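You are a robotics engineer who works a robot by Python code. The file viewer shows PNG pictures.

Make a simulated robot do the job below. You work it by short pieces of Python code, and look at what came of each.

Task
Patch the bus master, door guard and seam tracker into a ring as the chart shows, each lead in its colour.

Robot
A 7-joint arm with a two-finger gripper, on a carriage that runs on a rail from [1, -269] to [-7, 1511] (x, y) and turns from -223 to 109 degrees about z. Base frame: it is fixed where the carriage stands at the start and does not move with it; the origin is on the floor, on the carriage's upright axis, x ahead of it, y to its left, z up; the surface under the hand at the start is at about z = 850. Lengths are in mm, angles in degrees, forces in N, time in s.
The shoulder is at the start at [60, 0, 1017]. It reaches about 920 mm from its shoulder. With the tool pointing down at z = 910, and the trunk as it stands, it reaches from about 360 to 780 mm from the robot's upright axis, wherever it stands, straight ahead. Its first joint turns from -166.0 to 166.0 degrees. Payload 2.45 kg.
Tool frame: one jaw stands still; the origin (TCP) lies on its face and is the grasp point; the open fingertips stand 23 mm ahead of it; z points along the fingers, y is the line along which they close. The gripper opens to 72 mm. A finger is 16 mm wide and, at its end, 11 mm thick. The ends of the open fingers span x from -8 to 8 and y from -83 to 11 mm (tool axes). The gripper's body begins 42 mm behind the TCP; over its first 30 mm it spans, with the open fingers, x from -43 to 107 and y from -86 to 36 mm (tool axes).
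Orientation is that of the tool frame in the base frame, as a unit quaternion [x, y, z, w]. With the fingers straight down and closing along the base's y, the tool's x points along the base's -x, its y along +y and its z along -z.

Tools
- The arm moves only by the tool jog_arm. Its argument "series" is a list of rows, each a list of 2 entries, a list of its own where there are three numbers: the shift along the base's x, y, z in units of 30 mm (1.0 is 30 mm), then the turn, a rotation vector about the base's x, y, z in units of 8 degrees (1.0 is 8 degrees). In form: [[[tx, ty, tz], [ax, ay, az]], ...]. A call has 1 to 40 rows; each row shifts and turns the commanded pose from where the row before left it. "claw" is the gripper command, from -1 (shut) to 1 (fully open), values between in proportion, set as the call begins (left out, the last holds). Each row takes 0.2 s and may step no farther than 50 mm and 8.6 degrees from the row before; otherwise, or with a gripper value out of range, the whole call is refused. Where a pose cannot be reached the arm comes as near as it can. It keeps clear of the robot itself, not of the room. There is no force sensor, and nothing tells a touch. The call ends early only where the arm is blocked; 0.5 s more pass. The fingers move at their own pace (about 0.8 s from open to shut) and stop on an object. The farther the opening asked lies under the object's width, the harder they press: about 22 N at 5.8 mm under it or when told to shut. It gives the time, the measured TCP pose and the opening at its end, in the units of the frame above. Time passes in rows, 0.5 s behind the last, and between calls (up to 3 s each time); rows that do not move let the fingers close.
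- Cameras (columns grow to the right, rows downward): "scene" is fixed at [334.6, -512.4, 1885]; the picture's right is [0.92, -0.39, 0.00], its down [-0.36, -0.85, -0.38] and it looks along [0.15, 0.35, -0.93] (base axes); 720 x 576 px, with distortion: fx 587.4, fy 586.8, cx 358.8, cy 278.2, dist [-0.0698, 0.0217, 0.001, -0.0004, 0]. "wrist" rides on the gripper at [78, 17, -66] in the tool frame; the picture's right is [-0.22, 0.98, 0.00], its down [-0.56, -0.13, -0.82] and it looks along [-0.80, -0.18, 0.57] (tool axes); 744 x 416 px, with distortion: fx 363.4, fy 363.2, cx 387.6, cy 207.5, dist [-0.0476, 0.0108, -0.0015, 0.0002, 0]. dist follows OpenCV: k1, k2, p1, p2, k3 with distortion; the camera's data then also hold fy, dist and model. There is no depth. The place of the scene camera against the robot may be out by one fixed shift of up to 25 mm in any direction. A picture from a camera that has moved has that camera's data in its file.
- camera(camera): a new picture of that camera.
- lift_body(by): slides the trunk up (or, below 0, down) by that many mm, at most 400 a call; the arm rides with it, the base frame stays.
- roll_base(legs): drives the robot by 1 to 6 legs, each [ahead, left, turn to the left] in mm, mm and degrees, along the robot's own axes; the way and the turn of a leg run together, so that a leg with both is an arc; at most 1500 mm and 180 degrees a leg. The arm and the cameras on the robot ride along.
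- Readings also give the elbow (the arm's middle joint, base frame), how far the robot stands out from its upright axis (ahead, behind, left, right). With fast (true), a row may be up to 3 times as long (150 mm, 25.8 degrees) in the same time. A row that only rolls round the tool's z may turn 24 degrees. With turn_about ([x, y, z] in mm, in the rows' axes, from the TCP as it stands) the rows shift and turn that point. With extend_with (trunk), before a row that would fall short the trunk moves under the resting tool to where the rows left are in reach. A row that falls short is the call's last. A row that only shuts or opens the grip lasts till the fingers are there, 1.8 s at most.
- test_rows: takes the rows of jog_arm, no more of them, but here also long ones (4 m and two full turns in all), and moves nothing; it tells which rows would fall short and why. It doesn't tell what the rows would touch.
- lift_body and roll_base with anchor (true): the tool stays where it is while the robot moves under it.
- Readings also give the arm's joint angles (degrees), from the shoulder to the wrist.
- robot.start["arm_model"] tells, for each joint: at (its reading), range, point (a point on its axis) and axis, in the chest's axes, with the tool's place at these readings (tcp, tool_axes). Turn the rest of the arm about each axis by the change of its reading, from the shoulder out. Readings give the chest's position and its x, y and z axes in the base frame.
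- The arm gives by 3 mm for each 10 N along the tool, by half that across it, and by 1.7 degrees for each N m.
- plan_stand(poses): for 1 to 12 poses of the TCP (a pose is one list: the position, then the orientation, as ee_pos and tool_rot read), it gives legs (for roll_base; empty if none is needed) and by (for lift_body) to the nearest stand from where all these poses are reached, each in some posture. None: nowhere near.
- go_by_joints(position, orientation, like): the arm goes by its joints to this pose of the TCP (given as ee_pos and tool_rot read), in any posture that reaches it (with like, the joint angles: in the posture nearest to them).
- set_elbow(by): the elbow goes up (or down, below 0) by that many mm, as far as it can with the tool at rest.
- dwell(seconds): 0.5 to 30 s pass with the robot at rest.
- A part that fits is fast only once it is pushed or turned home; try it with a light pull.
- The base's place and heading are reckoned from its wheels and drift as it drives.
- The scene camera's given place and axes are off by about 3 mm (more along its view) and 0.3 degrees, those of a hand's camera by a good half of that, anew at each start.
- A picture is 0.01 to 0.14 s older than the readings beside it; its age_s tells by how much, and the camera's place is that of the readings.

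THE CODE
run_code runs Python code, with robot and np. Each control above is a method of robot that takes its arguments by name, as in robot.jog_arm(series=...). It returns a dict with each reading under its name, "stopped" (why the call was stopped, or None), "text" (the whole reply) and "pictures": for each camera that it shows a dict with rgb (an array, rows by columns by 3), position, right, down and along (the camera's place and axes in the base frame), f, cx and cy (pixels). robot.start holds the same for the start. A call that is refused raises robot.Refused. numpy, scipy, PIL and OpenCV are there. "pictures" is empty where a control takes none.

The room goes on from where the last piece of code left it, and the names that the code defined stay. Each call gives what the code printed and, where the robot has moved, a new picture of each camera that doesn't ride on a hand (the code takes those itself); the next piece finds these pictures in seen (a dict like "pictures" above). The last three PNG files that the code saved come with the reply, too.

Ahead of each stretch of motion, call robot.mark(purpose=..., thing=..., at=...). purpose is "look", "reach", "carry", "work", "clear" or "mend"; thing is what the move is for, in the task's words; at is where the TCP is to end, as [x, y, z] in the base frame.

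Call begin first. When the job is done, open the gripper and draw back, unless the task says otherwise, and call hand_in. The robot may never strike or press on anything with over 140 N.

Request:
begin()

```text
The code runs in /workdir/runs/start0.
clock: 0.0
ee_pos: [397.7, 59.8, 1226.4]
tool_rot: [0.0, 1.0, 0.0, -0.001]
gripper_width: 72.1
joint angles: [15.7, -3.4, 24.4, 102.4, -27.9, 96.7, -20.9]
elbow: [76.0, 13.5, 1423.1]
trunk travel left (down, up): [-500.0, 90.0]
robot x, y, heading: [-0.2, -2.9, 0.2]
stands out: [454.0, 228.0, 1721.0, 480.0]
chest position: [0.9, 0.4, 1015.9]
chest axes: [[1.0, 0.0, 0.0], [0.0, 1.0, 0.0], [0.0, 0.0, 1.0]]
at 0 s; pictures: scene
```

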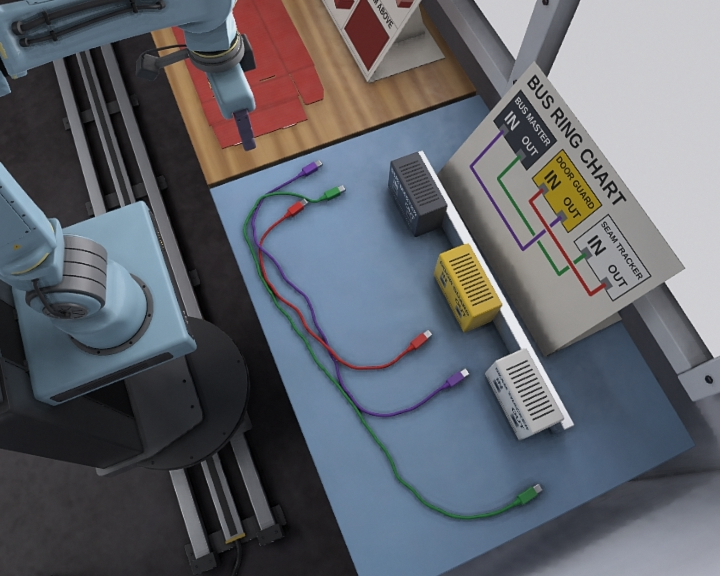

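```python
import numpy as np, cv2
from PIL import Image
print({k:v for k,v in robot.start.items() if k not in('pictures','text')})
print(robot.start['text'])
s=robot.camera(camera='scene'); w=robot.camera(camera='wrist')
S=s['pictures']['scene']; W=w['pictures']['wrist']
print({k:v for k,v in S.items() if k!='rgb'});print({k:v for k,v in W.items() if k!='rgb'})
Image.fromarray(S['rgb']).resize((1800,1440),Image.LANCZOS).save('s.png')
Image.fromarray(W['rgb']).resize((1488,832),Image.LANCZOS).save('w.png')
Image.fromarray(S['rgb'][50:450,370:700]).resize((1320,1600),Image.LANCZOS).save('c.png')
```

```text
{'stopped': None, 'clock': 0.0, 'ee_pos': [397.7, 59.8, 1226.4], 'tool_rot': [0.0, 1.0, 0.0, -0.001], 'gripper_width': 72.1, 'joint angles': [15.7, -3.4, 24.4, 102.4, -27.9, 96.7, -20.9], 'elbow': [76.0, 13.5, 1423.1], 'trunk travel left (down, up)': [-500.0, 90.0], 'robot x, y, heading': [-0.2, -2.9, 0.2], 'stands out': [454.0, 228.0, 1721.0, 480.0], 'chest position': [0.9, 0.4, 1015.9], 'chest axes': [[1.0, 0.0, 0.0], [0.0, 1.0, 0.0], [0.0, 0.0, 1.0]], 'arm_model': {'at': [15.68, -3.39, 24.4, 102.44, -27.92, 96.72, -20.9], 'range': [[-164.0, 164.0], [-84.0, 118.0], [-147.0, 147.0], [2.0, 147.0], [-164.0, 164.0], [-164.0, 164.0], [-172.0, 172.0]], 'point': [[60.0, 0.0, -168.4], [60.0, 0.0, 0.0], [53.1, 2.0, 121.5], [74.6, 12.3, 407.2], [181.9, 29.2, 428.2], [397.0, 61.2, 392.4], [397.0, 61.2, 322.4]], 'axis': [[0.0, 0.0, -1.0], [0.2703, 0.9628, 0.0], [-0.057, 0.016, 0.9982], [-0.1509, 0.9882, -0.0245], [0.976, 0.145, -0.1624], [0.3091, 0.809, -0.4999], [0.0001, 0.0002, -1.0]], 'slides': [False, False, False, False, False, False, False], 'tcp': [397.0, 61.2, 210.8], 'tool_axes': [[-1.0, 0.0002, -0.0001], [0.0002, 1.0, 0.0002], [0.0001, 0.0002, -1.0]]}}
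clock: 0.0
ee_pos: [397.7, 59.8, 1226.4]
tool_rot: [0.0, 1.0, 0.0, -0.001]
gripper_width: 72.1
joint angles: [15.7, -3.4, 24.4, 102.4, -27.9, 96.7, -20.9]
elbow: [76.0, 13.5, 1423.1]
trunk travel left (down, up): [-500.0, 90.0]
robot x, y, heading: [-0.2, -2.9, 0.2]
stands out: [454.0, 228.0, 1721.0, 480.0]
chest position: [0.9, 0.4, 1015.9]
chest axes: [[1.0, 0.0, 0.0], [0.0, 1.0, 0.0], [0.0, 0.0, 1.0]]
{'position': array([ 334.6, -512.4, 1885. ]), 'right': array([ 0.9224, -0.3863,  0.    ]), 'down': array([-0.3579, -0.8546, -0.3763]), 'along': array([ 0.1454,  0.3471, -0.9265]), 'f': 587.4, 'cx': 358.8, 'cy': 278.2, 'fy': 586.8, 'dist': array([-0.0698,  0.0217,  0.001 , -0.0004,  0.    ]), 'model': 'radial', 'age_s': 0.05}
{'position': array([ 318.7,   78.8, 1293.7]), 'right': array([ 2.186e-01,  9.758e-01, -2.000e-04]), 'down': array([ 0.5599, -0.1252,  0.819 ]), 'along': array([ 0.7992, -0.1791, -0.5737]), 'f': 363.4, 'cx': 387.6, 'cy': 207.5, 'fy': 363.2, 'dist': array([-0.0476,  0.0108, -0.0015,  0.0002,  0.    ]), 'model': 'radial', 'age_s': 0.053}
at 0 s; pictures: s.png, w.png, c.png
```

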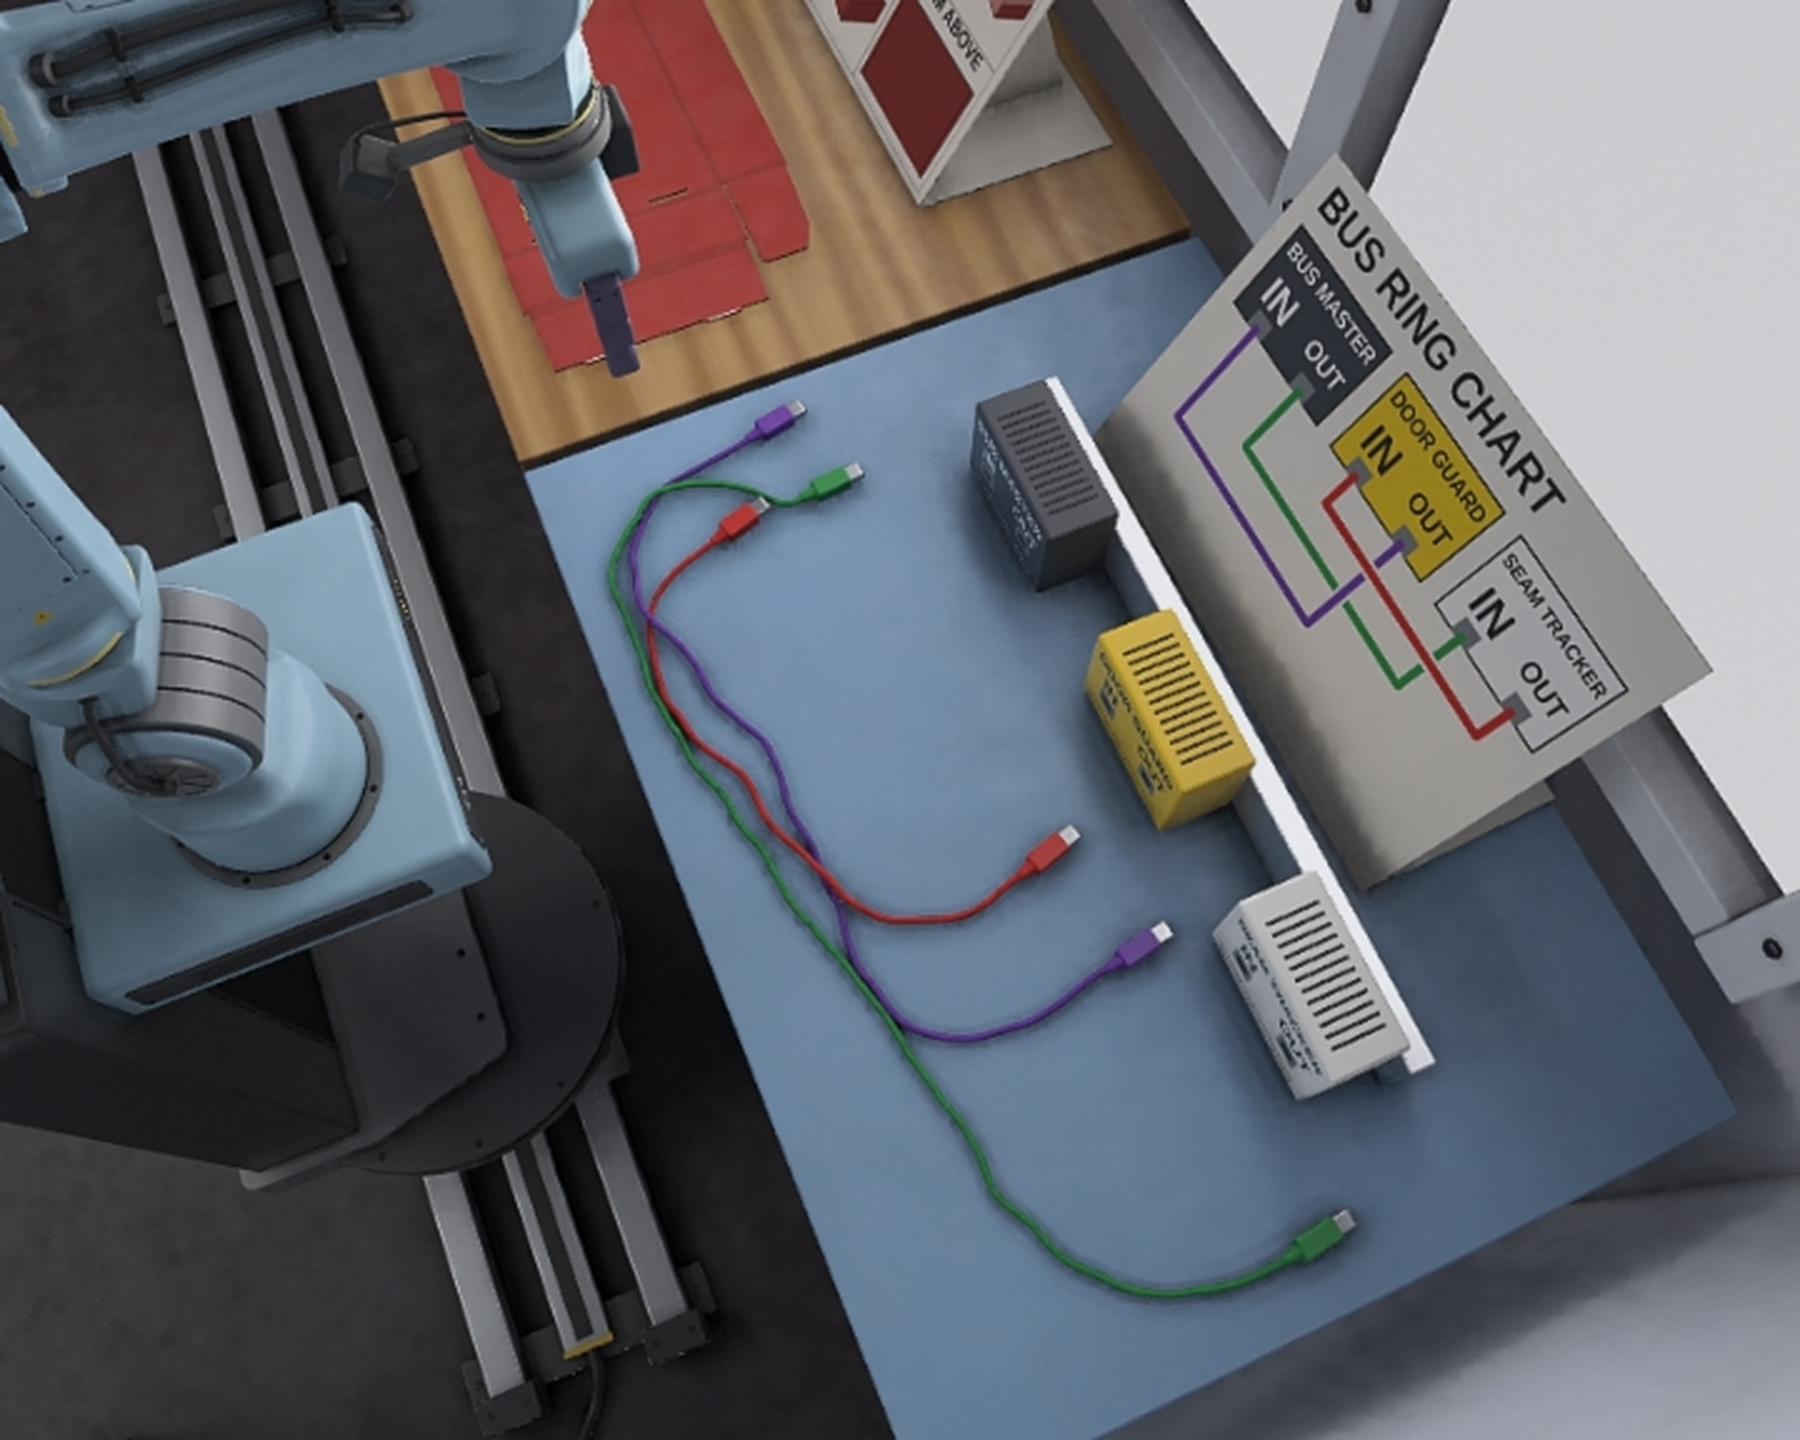

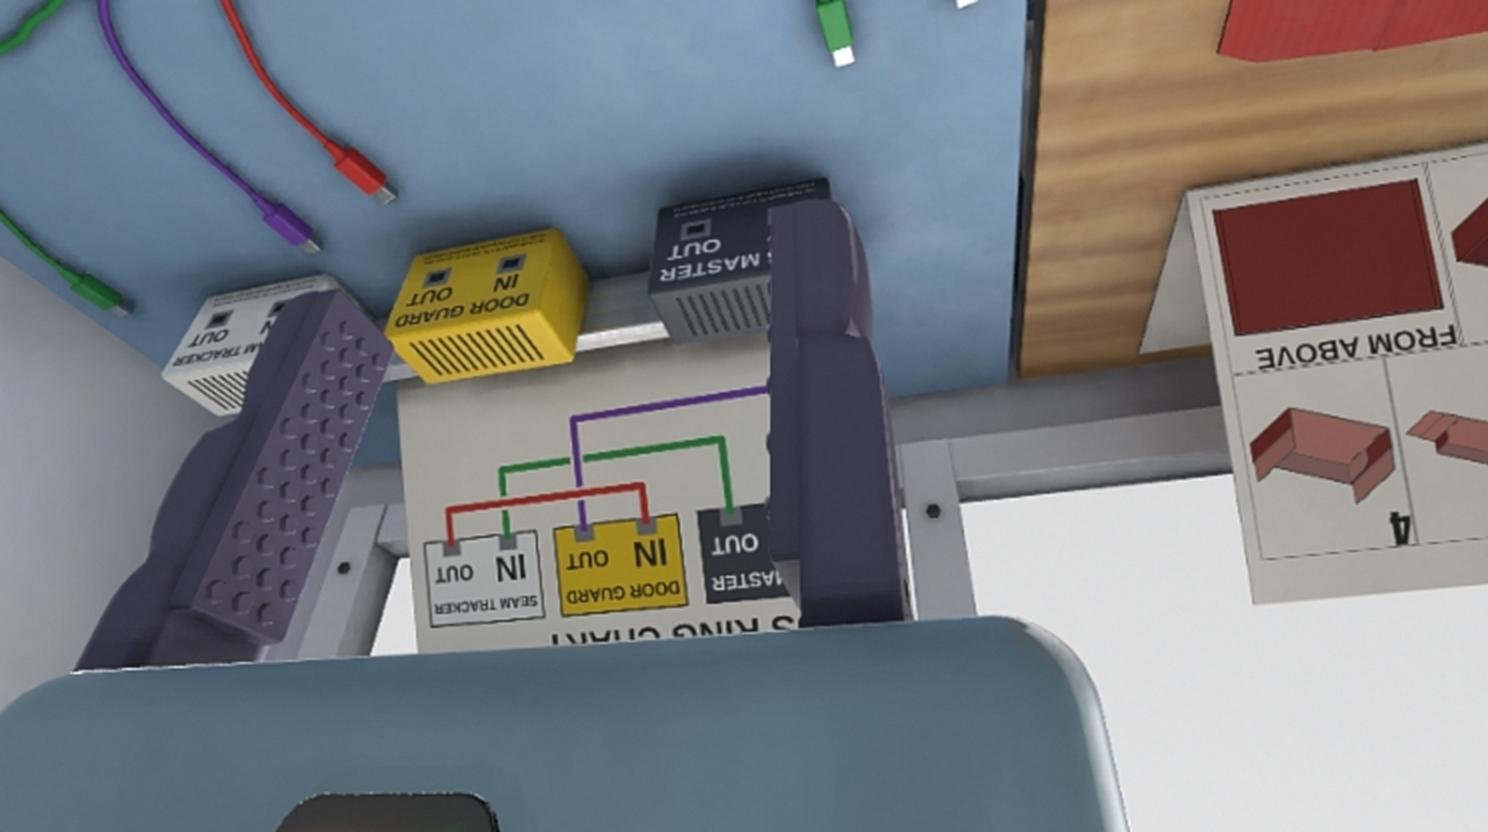

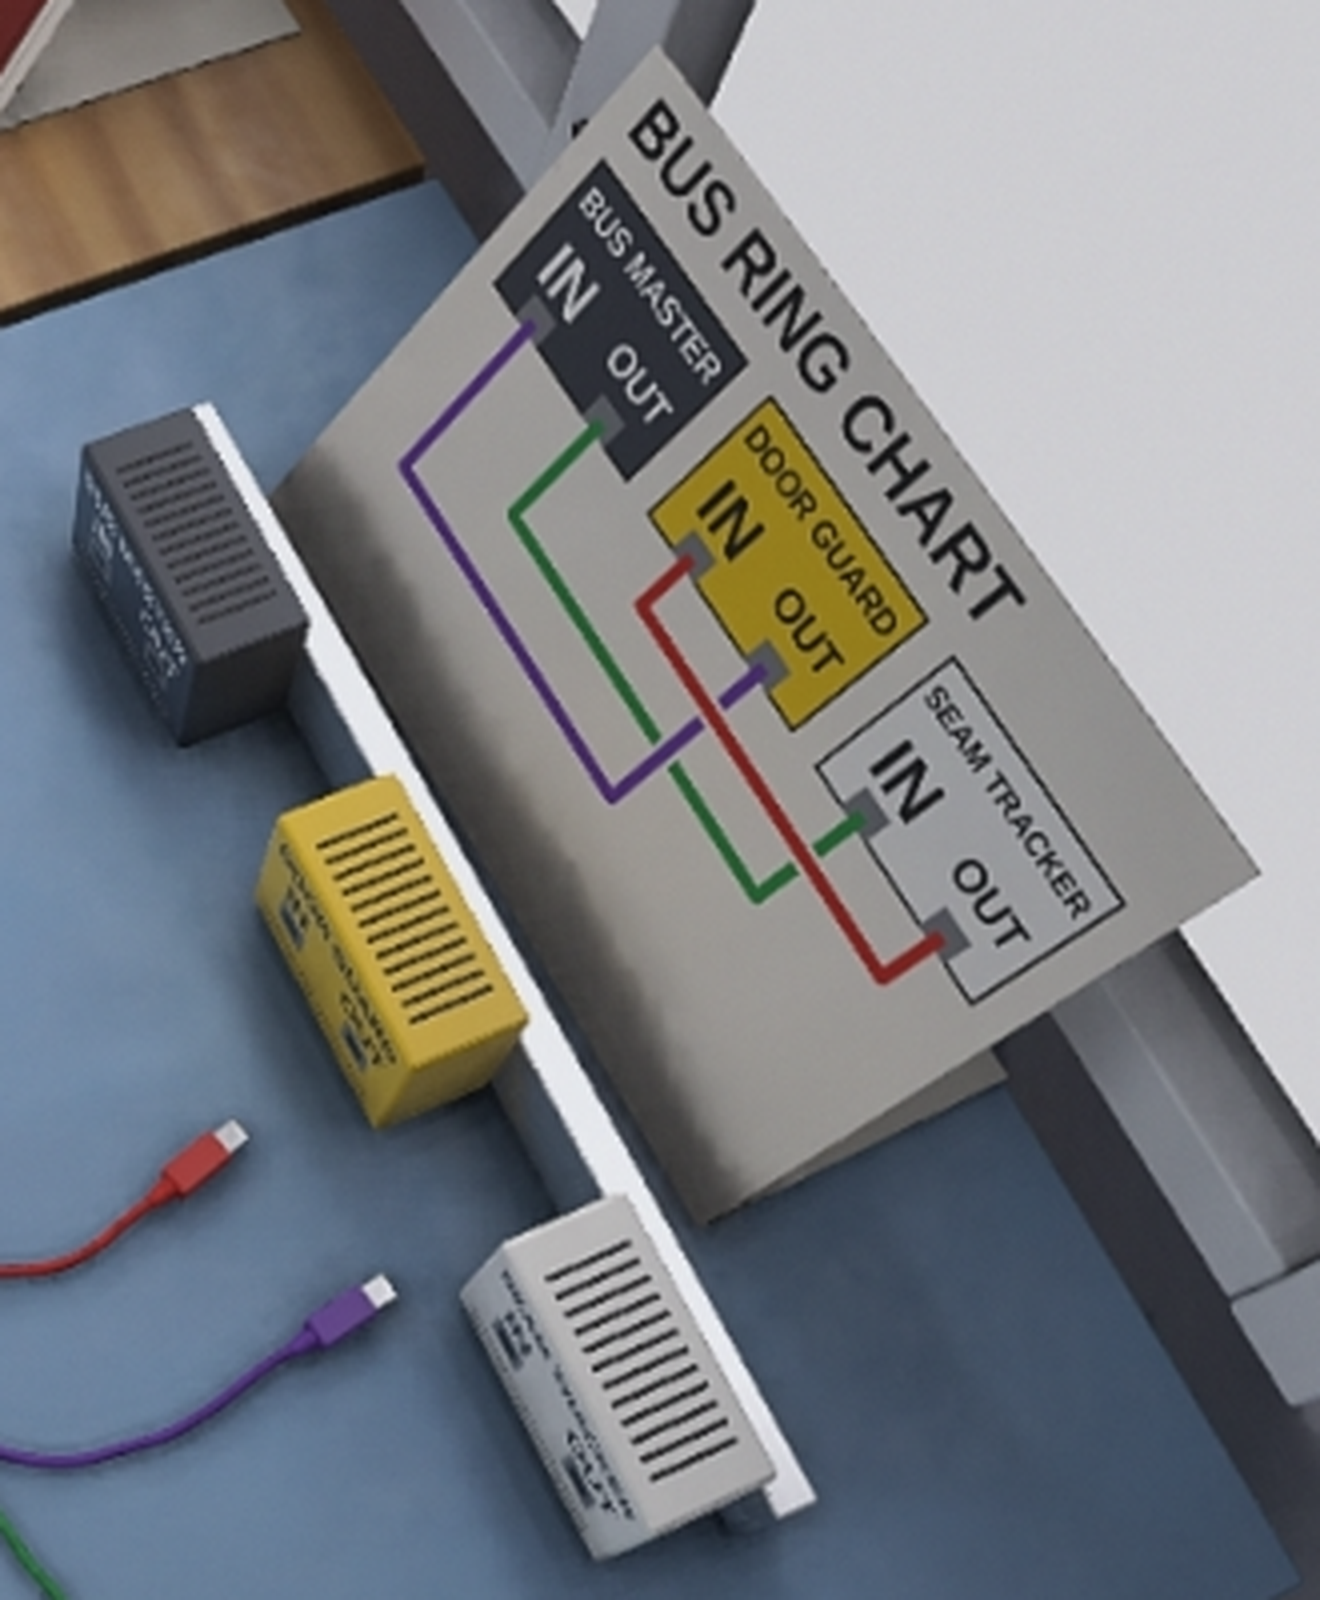

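```python
from scipy.spatial.transform import Rotation as Rot
def Kd(c): return np.array([[c['f'],0,c['cx']],[0,c['fy'],c['cy']],[0,0,1.]]),np.array(c['dist'],float)
def Rc(c):
    M=np.array([c['right'],c['down'],c['along']],float).T
    U,_,V=np.linalg.svd(M); return U@V
def ray(c,uv):
    K,d=Kd(c); p=cv2.undistortPointsIter(np.array([[uv]],float),K,d,None,None,(3,100,1e-9))[0,0]
    v=Rc(c)@np.array([p[0],p[1],1.]); return np.array(c['position'],float),v/np.linalg.norm(v)
def onz(c,uv,z):
    o,v=ray(c,uv); return o+v*(z-o[2])/v[2]
def onplane(c,uv,p0,n):
    o,v=ray(c,uv); return o+v*((np.array(p0)-o)@n)/(v@n)
def proj(c,P):
    K,d=Kd(c); P=np.atleast_2d(np.array(P,float)); Q=(P-c['position'])@Rc(c)
    return cv2.projectPoints(Q,np.zeros(3),np.zeros(3),K,d)[0][:,0,:]
def tri(obs):
    A=np.zeros((3,3));b=np.zeros(3);rs=[]
    for c,uv in obs:
        o,v=ray(c,uv);M=np.eye(3)-np.outer(v,v);A+=M;b+=M@o;rs.append((o,M))
    P=np.linalg.solve(A,b); return P,[round(float(np.linalg.norm(M@(P-o))),2) for o,M in rs]
from PIL import ImageDraw
def crop(c,x0,y0,x1,y1,k,name=None,pts=None,grid=10,gamma=1.0):
    a=c['rgb'][y0:y1,x0:x1]
    if gamma!=1: a=(255*(a/255.)**gamma).astype(np.uint8)
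    im=Image.fromarray(a).resize(((x1-x0)*k,(y1-y0)*k),Image.BICUBIC); d=ImageDraw.Draw(im)
    if grid:
        for x in range(-(-x0//grid)*grid,x1,grid):
            X=(x-x0+.5)*k; d.line([X,0,X,8],fill=(255,255,0)); d.text((X+2,8),str(x),fill=(255,255,0))
        for y in range(-(-y0//grid)*grid,y1,grid):
            Y=(y-y0+.5)*k; d.line([0,Y,8,Y],fill=(255,255,0)); d.text((10,Y-5),str(y),fill=(255,255,0))
    if pts is not None:
        for u,v in pts:
            X=(u-x0+.5)*k;Y=(v-y0+.5)*k; d.line([X-5,Y,X+5,Y],fill=(255,0,255)); d.line([X,Y-5,X,Y+5],fill=(255,0,255))
    if name: im.save(name)
    return im
S0,W0=S,W
crop(S0,270,145,370,235,12,'a.png');crop(S0,390,315,560,520,7,'b.png');crop(W0,20,55,440,215,4,'c.png',grid=20)
```

```text
at 0 s; pictures: a.png, b.png, c.png
```

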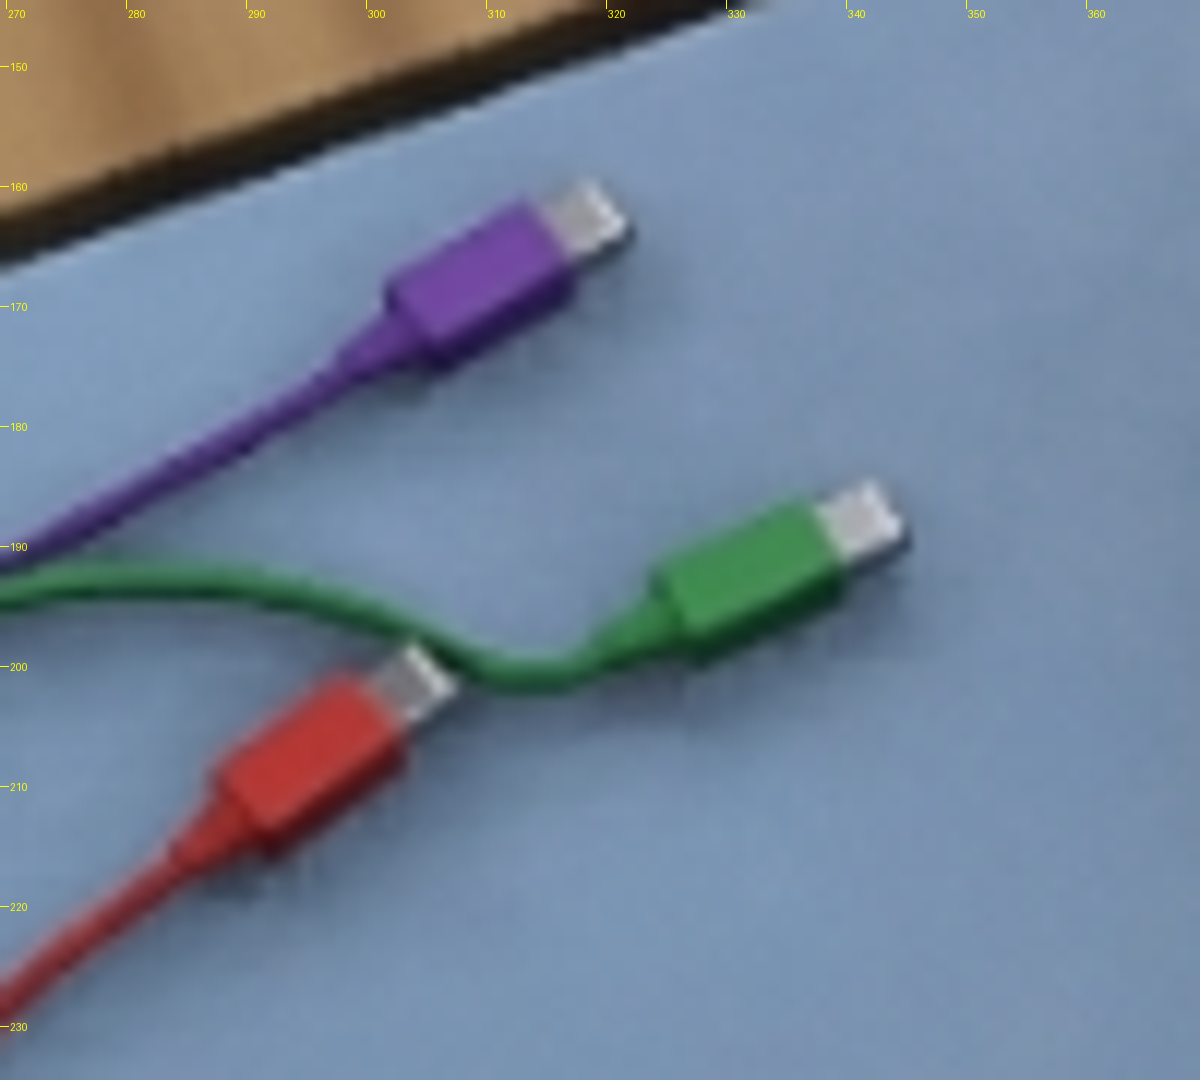

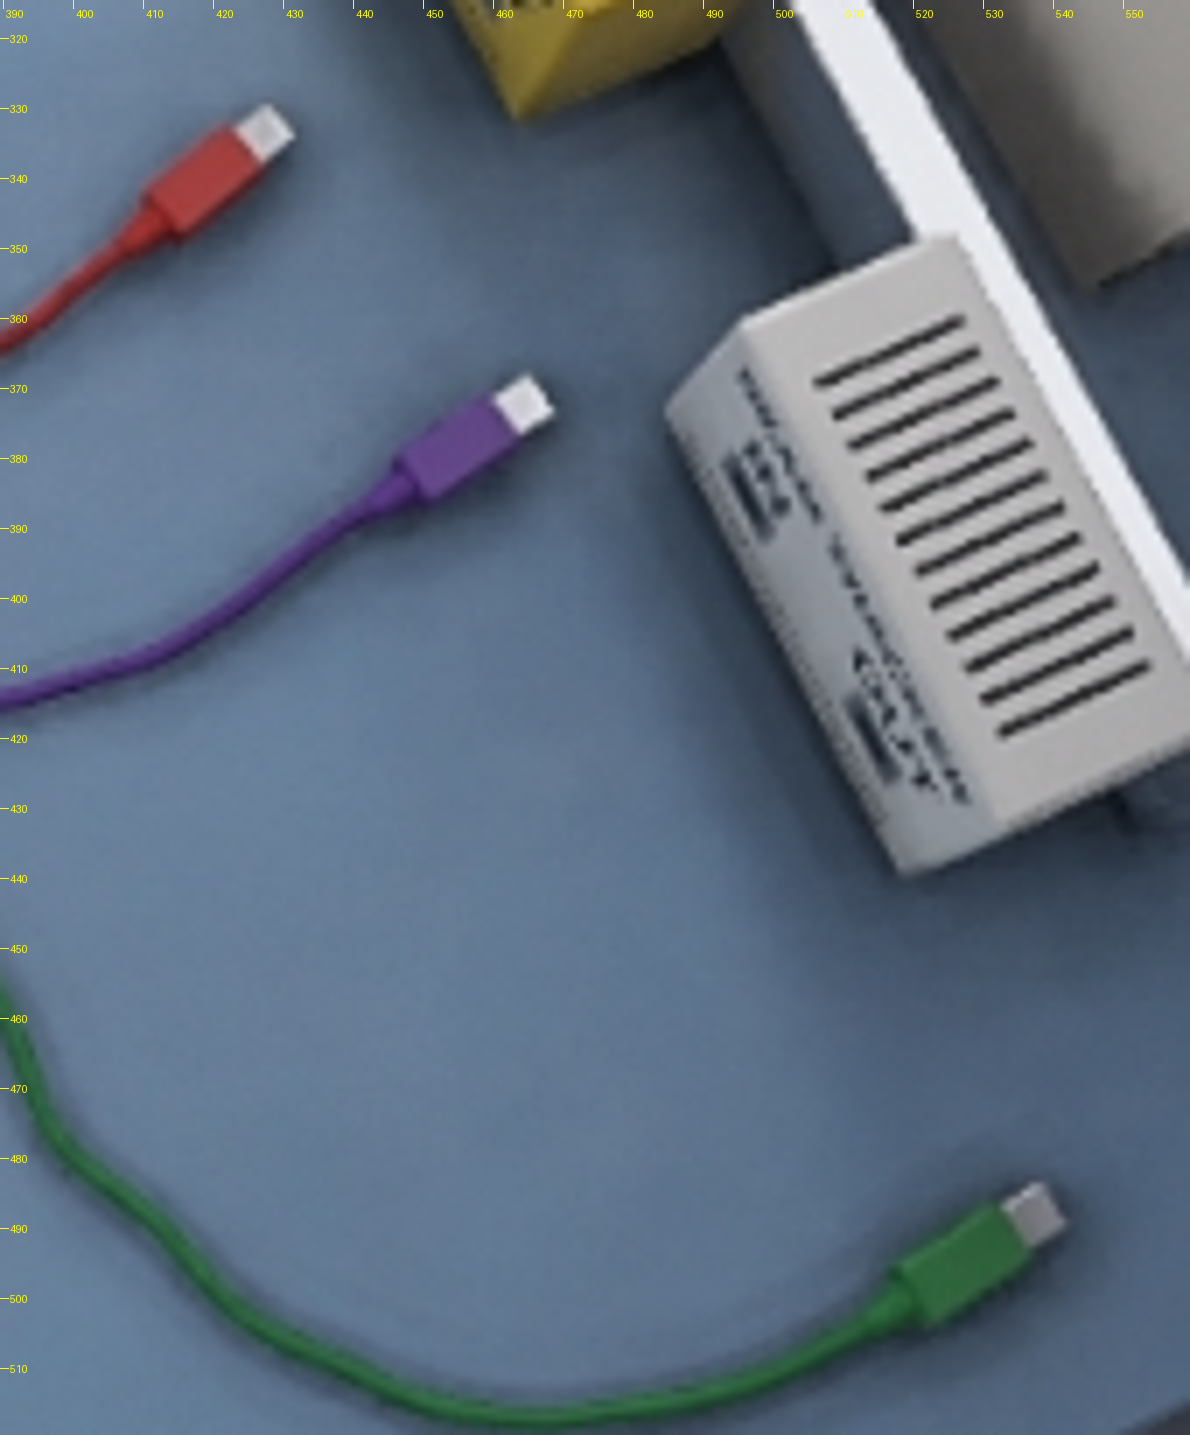

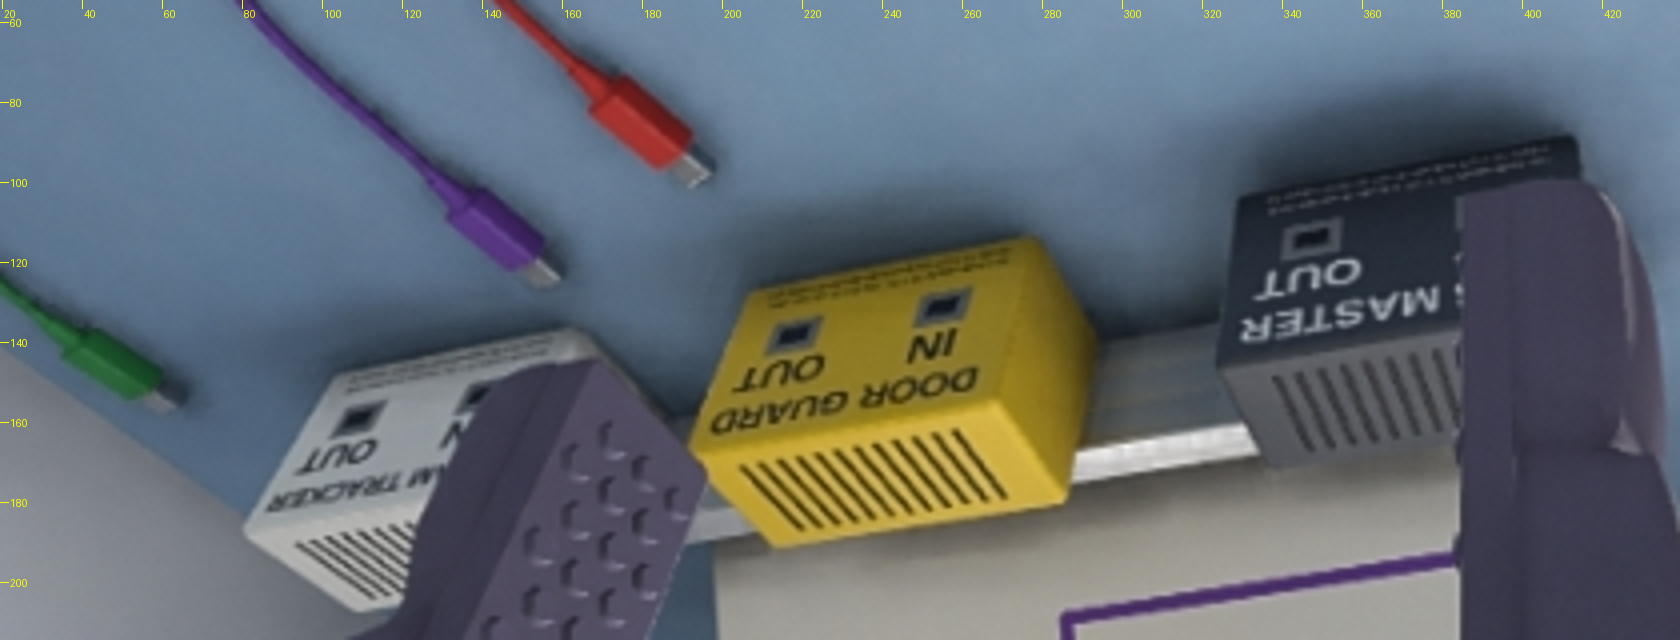

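```python
cor={'R2':((427.3,333.2),(192.5,96)),'P2':((464.2,372.2),(154,122)),'G2':((537,488),(60.5,153)),'G1':((341.5,187.5),(421.5,28)),
'Tout':((514.5,420),(109,158.7)),'Gin':((443.5,281),(254.5,130.5)),'Gout':((458.5,311),(218,138)),
'Gbot_r':((463.6,331.5),(207,127.5)),'Tbot_r':((519,439.5),(103,148.5)),'Tbot_l':((484.7,372.8),(162,136.5))}
for k,(a,b) in cor.items(): print(k,*[np.round(x,1) for x in tri([(S0,a),(W0,b)])])
for k,uv in {'P1':(318.5,163),'P1b':(309,167),'G1':(341.5,187.5),'G1b':(331.5,192),'R1':(303.5,201.5),'R1b':(295,207),'R2':(427.3,333.2),'R2b':(418.5,340),'P2':(464.2,372.2),'P2b':(454.5,378.5),'G2':(537,488),'G2b':(526.5,495)}.items(): print(k,onz(S0,uv,860).round(1))
crop(S0,380,140,520,340,7,'a.png',gamma=.7)
crop(S0,230,170,420,430,6,'b.png',grid=20)
```

```text
R2 [ 575.2 -273.4  860.7] [7.1 7.1]
P2 [ 604.4 -364.7  861.5] [6.6 6.6]
G2 [ 630.8 -589.7  855.9] [6.1 6.1]
G1 [543.2  65.  872.6] [7.1 7.1]
Tout [ 640.  -475.4  884.9] [6.1 6.1]
Gin [ 637.6 -200.6  887.2] [5.7 5.7]
Gout [ 637.8 -263.5  887.5] [6.4 6.4]
Gbot_r [ 638.9 -294.8  854.9] [6.7 6.7]
Tbot_r [ 641.1 -506.9  853.3] [6.1 6.1]
Tbot_l [ 638.4 -379.4  856.7] [6. 6.]
P1 [517.9 139.4 860. ]
P1b [496.5 138.  860. ]
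G1 [539.6  67.1 860. ]
G1b [517.1  65.2 860. ]
R1 [457.6  66.6 860. ]
R1b [437.6  61.4 860. ]
R2 [ 568.5 -276.1  860. ]
R2b [ 548.4 -281.5  860. ]
P2 [ 598.4 -366.9  860. ]
P2b [ 577.5 -370.3  860. ]
G2 [ 623.5 -591.1  860. ]
G2b [ 602.  -593.9  860. ]
at 0 s; pictures: a.png, b.png
```

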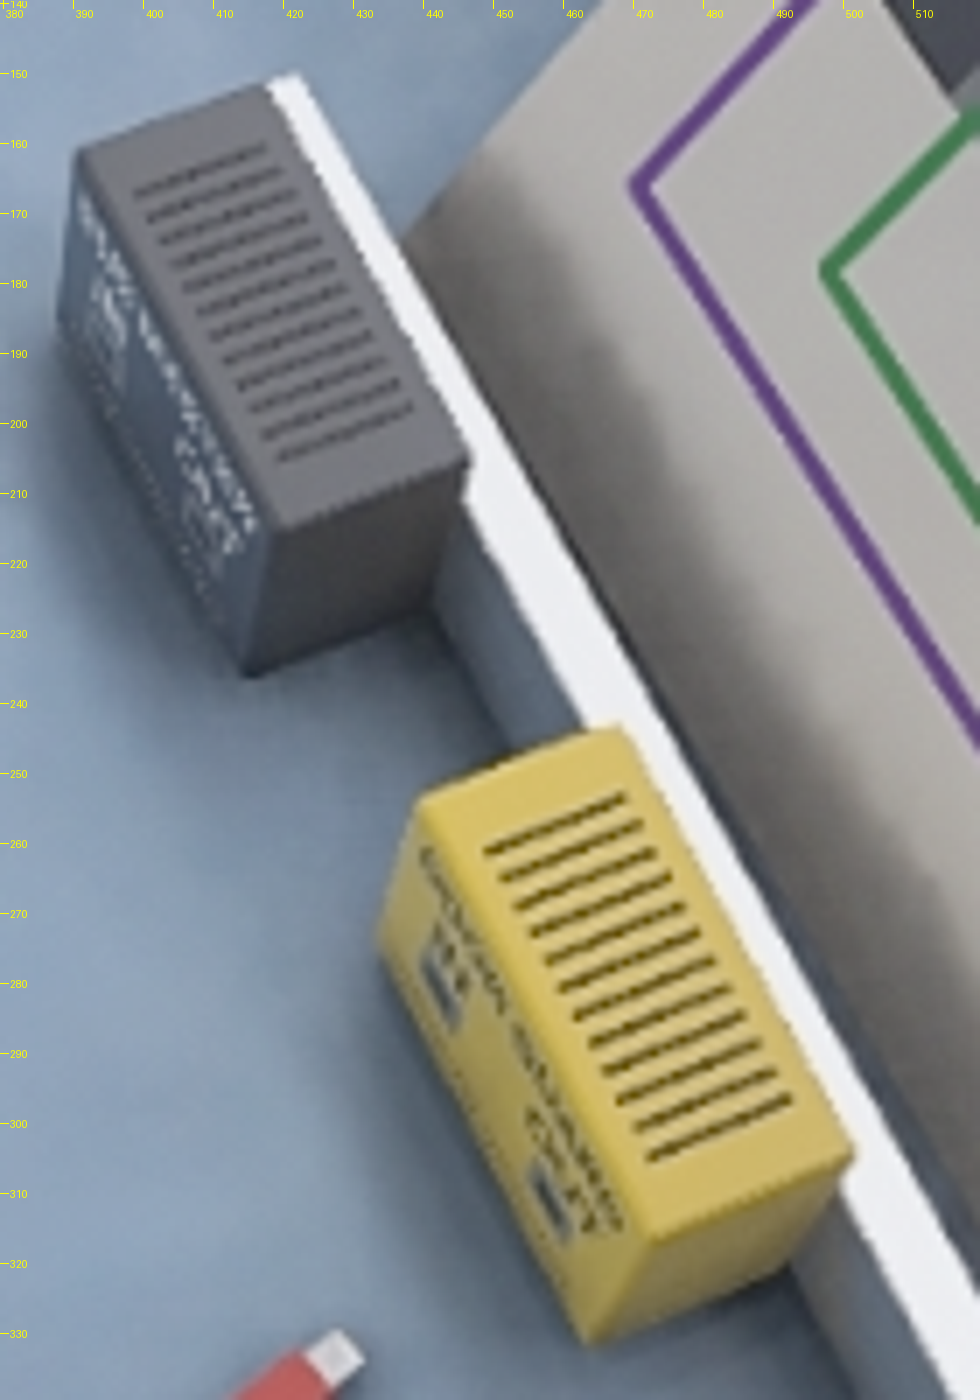

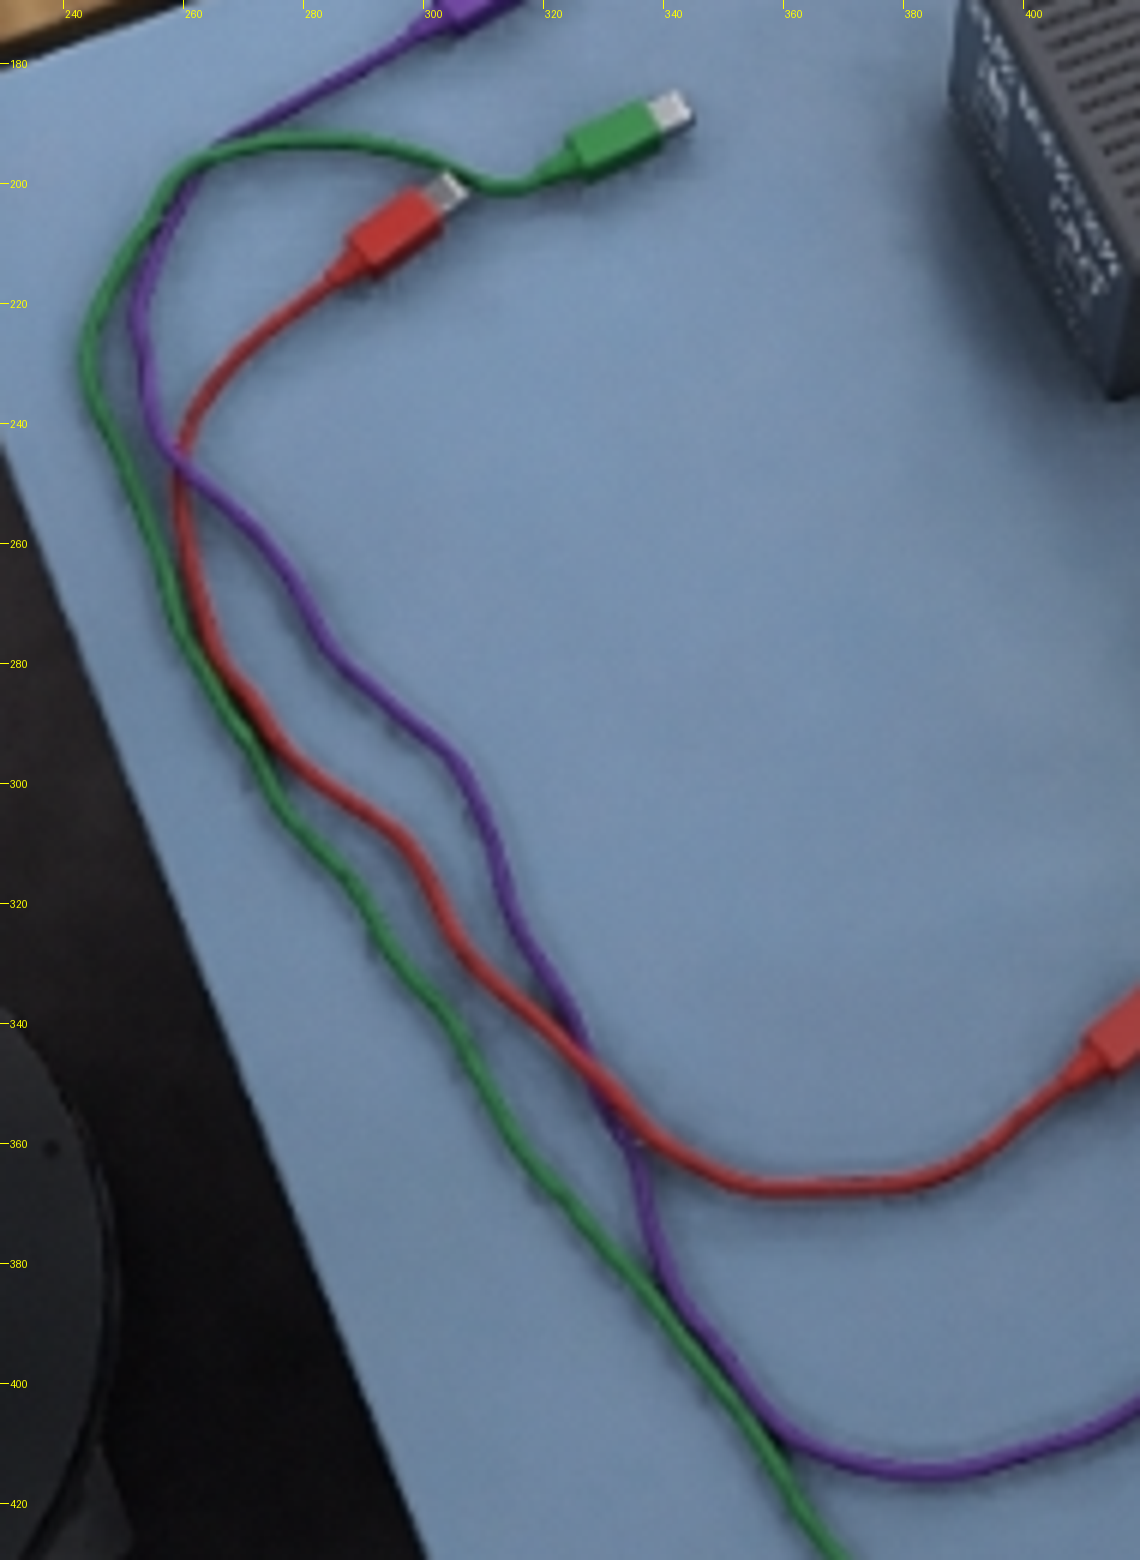

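```python
from scipy.optimize import least_squares
cor.update({'Gtop_r':((472.5,316.3),(191.5,167)),'Gtop_l':((439.3,254),(268.5,154.5)),'Gtop_rb':((501.5,304),(212.5,191)),'Gtop_lb':((467.5,243),(286,180)),
'Mbot_r':((414.7,236),(328.8,103.5)),'Mtop_r':((419.5,215),(323.5,146)),'Mbot_l':((387.5,185.5),(413.5,88)),'Ttop_r':((532.5,432),(80.5,187.5)),'Gbot_l':((433,273),(277,113.5))})
def shifted(c,s): 
    d=dict(c); d['position']=np.array(c['position'])+s; return d
def res(p):
    c=shifted(S0,p[:3]); r=[]
    for k,(a,b) in cor.items():
        P,_=tri([(c,a),(W0,b)]); r+=list(proj(c,P)[0]-a)+list(proj(W0,P)[0]-b)
        if 'bot' in k: r.append((P[2]-850)*.3)
    return r
o=least_squares(res,np.zeros(3)); print(o.x,np.sqrt(np.mean(o.fun**2))); SH=o.x
Sc=shifted(S0,SH)
for k,(a,b) in cor.items(): print(k,*[np.round(x,1) for x in tri([(Sc,a),(W0,b)])])
for k,uv in {'P1':(318.5,163),'P1b':(309,167),'G1':(341.5,187.5),'G1b':(331.5,192),'R1':(303.5,201.5),'R1b':(295,207),'R2':(427.3,333.2),'R2b':(418.5,340),'P2':(464.2,372.2),'P2b':(454.5,378.5),'G2':(537,488),'G2b':(526.5,495)}.items(): print(k,onz(Sc,uv,862).round(1))
for uv in [(286.7,209),(298.3,200.3),(302.7,205.5),(291.3,213.5)]: print(onz(Sc,uv,863).round(1))
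for uv in [(410,342.3),(422,332.2),(427,338),(415,348)]: print(onz(Sc,uv,863).round(1))
for uv in [(270,193.5),(285,193),(300,195.5),(310,200)]: print('green',onz(Sc,uv,853).round(1))
```

```text
[12.05872303 -6.98641539 15.97880246] 0.2772293516478802
R2 [ 586.  -277.9  854.4] [0.5 0.5]
P2 [ 615.8 -370.9  855.2] [0. 0.]
G2 [ 642.7 -600.2  849.4] [0.4 0.4]
G1 [554.7  67.6 863.5] [0.7 0.7]
Tout [ 652.2 -483.8  879. ] [0.5 0.5]
Gin [ 650.3 -204.1  880.5] [0.8 0.8]
Gout [ 650.3 -268.2  881.2] [0.2 0.2]
Gbot_r [ 651.2 -300.   848.1] [0.1 0.1]
Tbot_r [ 653.2 -515.9  846.8] [0.4 0.4]
Tbot_l [ 650.6 -386.   850.2] [0.6 0.6]
Gtop_r [ 652.7 -299.3  933.5] [0.4 0.4]
Gtop_l [ 650.9 -170.1  935.9] [0.5 0.5]
Gtop_rb [ 708.6 -299.8  937.2] [0.5 0.5]
Gtop_lb [ 708.  -170.2  936.9] [0.8 0.8]
Mbot_r [648.5 -85.9 851.7] [0.4 0.4]
Mtop_r [650.2 -85.7 938.8] [0. 0.]
Mbot_l [647.   42.6 851.8] [1.3 1.3]
Ttop_r [ 653.8 -514.3  934.7] [0.1 0.1]
Gbot_l [ 648.3 -171.6  851.4] [0.1 0.1]
P1 [532.4 141.3 862. ]
P1b [510.7 139.9 862. ]
G1 [554.4  68.  862. ]
G1b [531.7  66.1 862. ]
R1 [471.3  67.5 862. ]
R1b [451.1  62.2 862. ]
R2 [ 583.8 -279.8  862. ]
R2b [ 563.4 -285.3  862. ]
P2 [ 614.1 -371.9  862. ]
P2b [ 592.9 -375.4  862. ]
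G2 [ 639.5 -599.1  862. ]
G2b [ 617.8 -602.   862. ]
[434.   63.9 863. ]
[462.5  73.6 863. ]
[466.5  58.9 863. ]
[439.   50.7 863. ]
[ 547.  -283.5  863. ]
[ 575.4 -274.5  863. ]
[ 579.2 -288.1  863. ]
[ 550.9 -296.8  863. ]
green [415.6 116.9 853. ]
green [444.4 106.  853. ]
green [470.8  88.5 853. ]
green [485.9  70.7 853. ]
at 0 s; pictures: none, as the robot has not moved
```

```python
R0=np.diag([-1.,1,-1]); TILT=12.
def ori(yaw,tilt=TILT,roll=0): return Rot.from_euler('z',yaw,degrees=True).as_matrix()@Rot.from_euler('x',roll,degrees=True).as_matrix()@Rot.from_euler('y',-tilt,degrees=True).as_matrix()@R0
def ypr(R):
    e=Rot.from_matrix(R@R0.T).as_euler('ZXY',degrees=True); return np.round([e[0],-e[2],e[1]],2)
class St: pass
st=St(); st.p=np.array(robot.start['ee_pos']); st.R=Rot.from_quat(robot.start['tool_rot']).as_matrix(); st.last=robot.start
def claw(w): return float(np.clip(w/36.-1,-1,1))
def mkrows(wps,vmax=40.,wmax=6.,blend=25.,nmin=1):
    # path through waypoints (corners rounded), eased at both ends
    P=[st.p]+[np.array(p,float) for p,_ in wps]; Rs=[st.R]+[R for _,R in wps]
    V=np.array([np.r_[p,Rot.from_matrix(R@st.R.T).as_rotvec(degrees=True)*vmax/wmax] for p,R in zip(P,Rs)])
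    pts=[V[0]]
    for i in range(1,len(V)-1):
        a,b=V[i-1]-V[i],V[i+1]-V[i]; la,lb=np.linalg.norm(a[:3])+1e-9,np.linalg.norm(b[:3])+1e-9
        A=V[i]+a*min(blend/la,.5);B=V[i]+b*min(blend/lb,.5)
        for t in np.linspace(0,1,12): pts.append((1-t)**2*A+2*t*(1-t)*V[i]+t*t*B)
    pts.append(V[-1]); pts=np.array(pts); d=np.diff(pts,axis=0)
    s=np.r_[0,np.cumsum(np.maximum(np.linalg.norm(d[:,:3],axis=1),np.linalg.norm(d[:,3:],axis=1))+1e-9)]
    n=nmin
    while True:
        w=np.minimum(1,np.minimum(np.arange(n)+.7,np.arange(n)[::-1]+.5)/2.5); w=w/w.sum()*s[-1]
        if w.max()<=vmax: break
        n+=1
    q=np.array([np.interp(np.cumsum(w),s,pts[:,j]) for j in range(6)]).T
    rows=[];p=st.p;R=st.R
    for v in q:
        Rn=Rot.from_rotvec(v[3:]*wmax/vmax,degrees=True).as_matrix()@st.R
        rows.append([((v[:3]-p)/30).tolist(),(Rot.from_matrix(Rn@R.T).as_rotvec(degrees=True)/8).tolist()]); p=v[:3];R=Rn
    return rows,p,R
def meas(r=None):
    r=r or st.last; return np.array(r['ee_pos']),Rot.from_quat(r['tool_rot']).as_matrix()
def rep(r):
    st.last=r; p,R=meas(r)
    print('t',r['clock'],'pos',p,'ypr',ypr(R),'err',(p-st.p).round(1),Rot.from_matrix(R@st.R.T).as_rotvec(degrees=True).round(2),'w',r['gripper_width'],'stop',r['stopped'],'J',r['joint angles'],'chest',r['chest position'])
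def move(wps,w=None,**k):
    rows,p,R=mkrows(wps,**k); kw={} if w is None else {'claw':claw(w)}
    r=robot.jog_arm(series=rows,**kw); st.p,st.R=p,R; rep(r); 
    if r['stopped']: print(r['text'])
    return r
def test(wps,**k):
    print(robot.test_rows(series=mkrows(wps,**k)[0])['text'])
def grip(w):
    r=robot.jog_arm(series=[[[0,0,0],[0,0,0]]],claw=claw(w)); rep(r); return r
PICS={}
def shot(name):
    r=robot.camera(camera='wrist'); c=r['pictures']['wrist']; c['tp'],c['tR']=meas(r if 'ee_pos' in r else None); PICS[name]=c; return c
def show(c,name='w.png',k=2,pts=None): crop(c,0,0,744,416,k,name,pts=pts,grid=50)
def grasp_pose(c,yaw,gap=1.5,half=7.5,tipz=853.,fwd=0):
    # c: xy of the plug's body centre
    R=ori(yaw); Rz=Rot.from_euler('z',yaw,degrees=True).as_matrix()
    mid=np.array([c[0],c[1],tipz])+Rz@np.array([fwd+0.8,half+gap,0])
    return mid-R@np.array([0,0,23.]),R
gp,gR=grasp_pose((450.5,62),16)
hov=gp+np.array([-35*np.cos(.28),-35*np.sin(.28),50]); print(gp,hov)
test([(hov,gR),(gp,gR),((630,-196,900),ori(0))])
```

```text
[444.19154963  69.55377589 875.49739482] [410.55460929  59.88132819 925.49739482]
every row is in reach
at 0 s; pictures: scene
```

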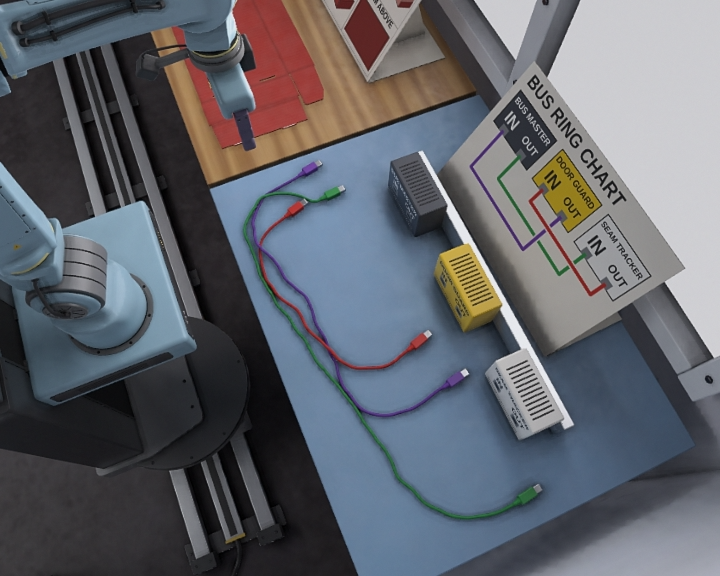

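```python
robot.mark(purpose='reach',thing='red lead, near plug',at=gp.round(0).tolist())
move([(hov,gR)],w=32)
c=shot('R1h'); show(c,pts=proj(c,[[451,62,862],[471.3,67.5,860],[650,-55,881],[650,10,881]]))
print(robot.camera(camera='wrist').keys())
```

```text
t 2.5 pos [409.2  62.6 928.4] ypr [15.82 12.03 -0.17] err [-1.4  2.7  2.9] [-0.15 -0.08 -0.18] w 32.1 stop None J [2.9, 18.3, 14.1, 140.3, -22.0, 12.0, 9.4] chest [0.9, 0.3, 1015.9]
dict_keys(['stopped', 'text', 'taken', 'pictures'])
at 3 s; pictures: scene, w.png
```

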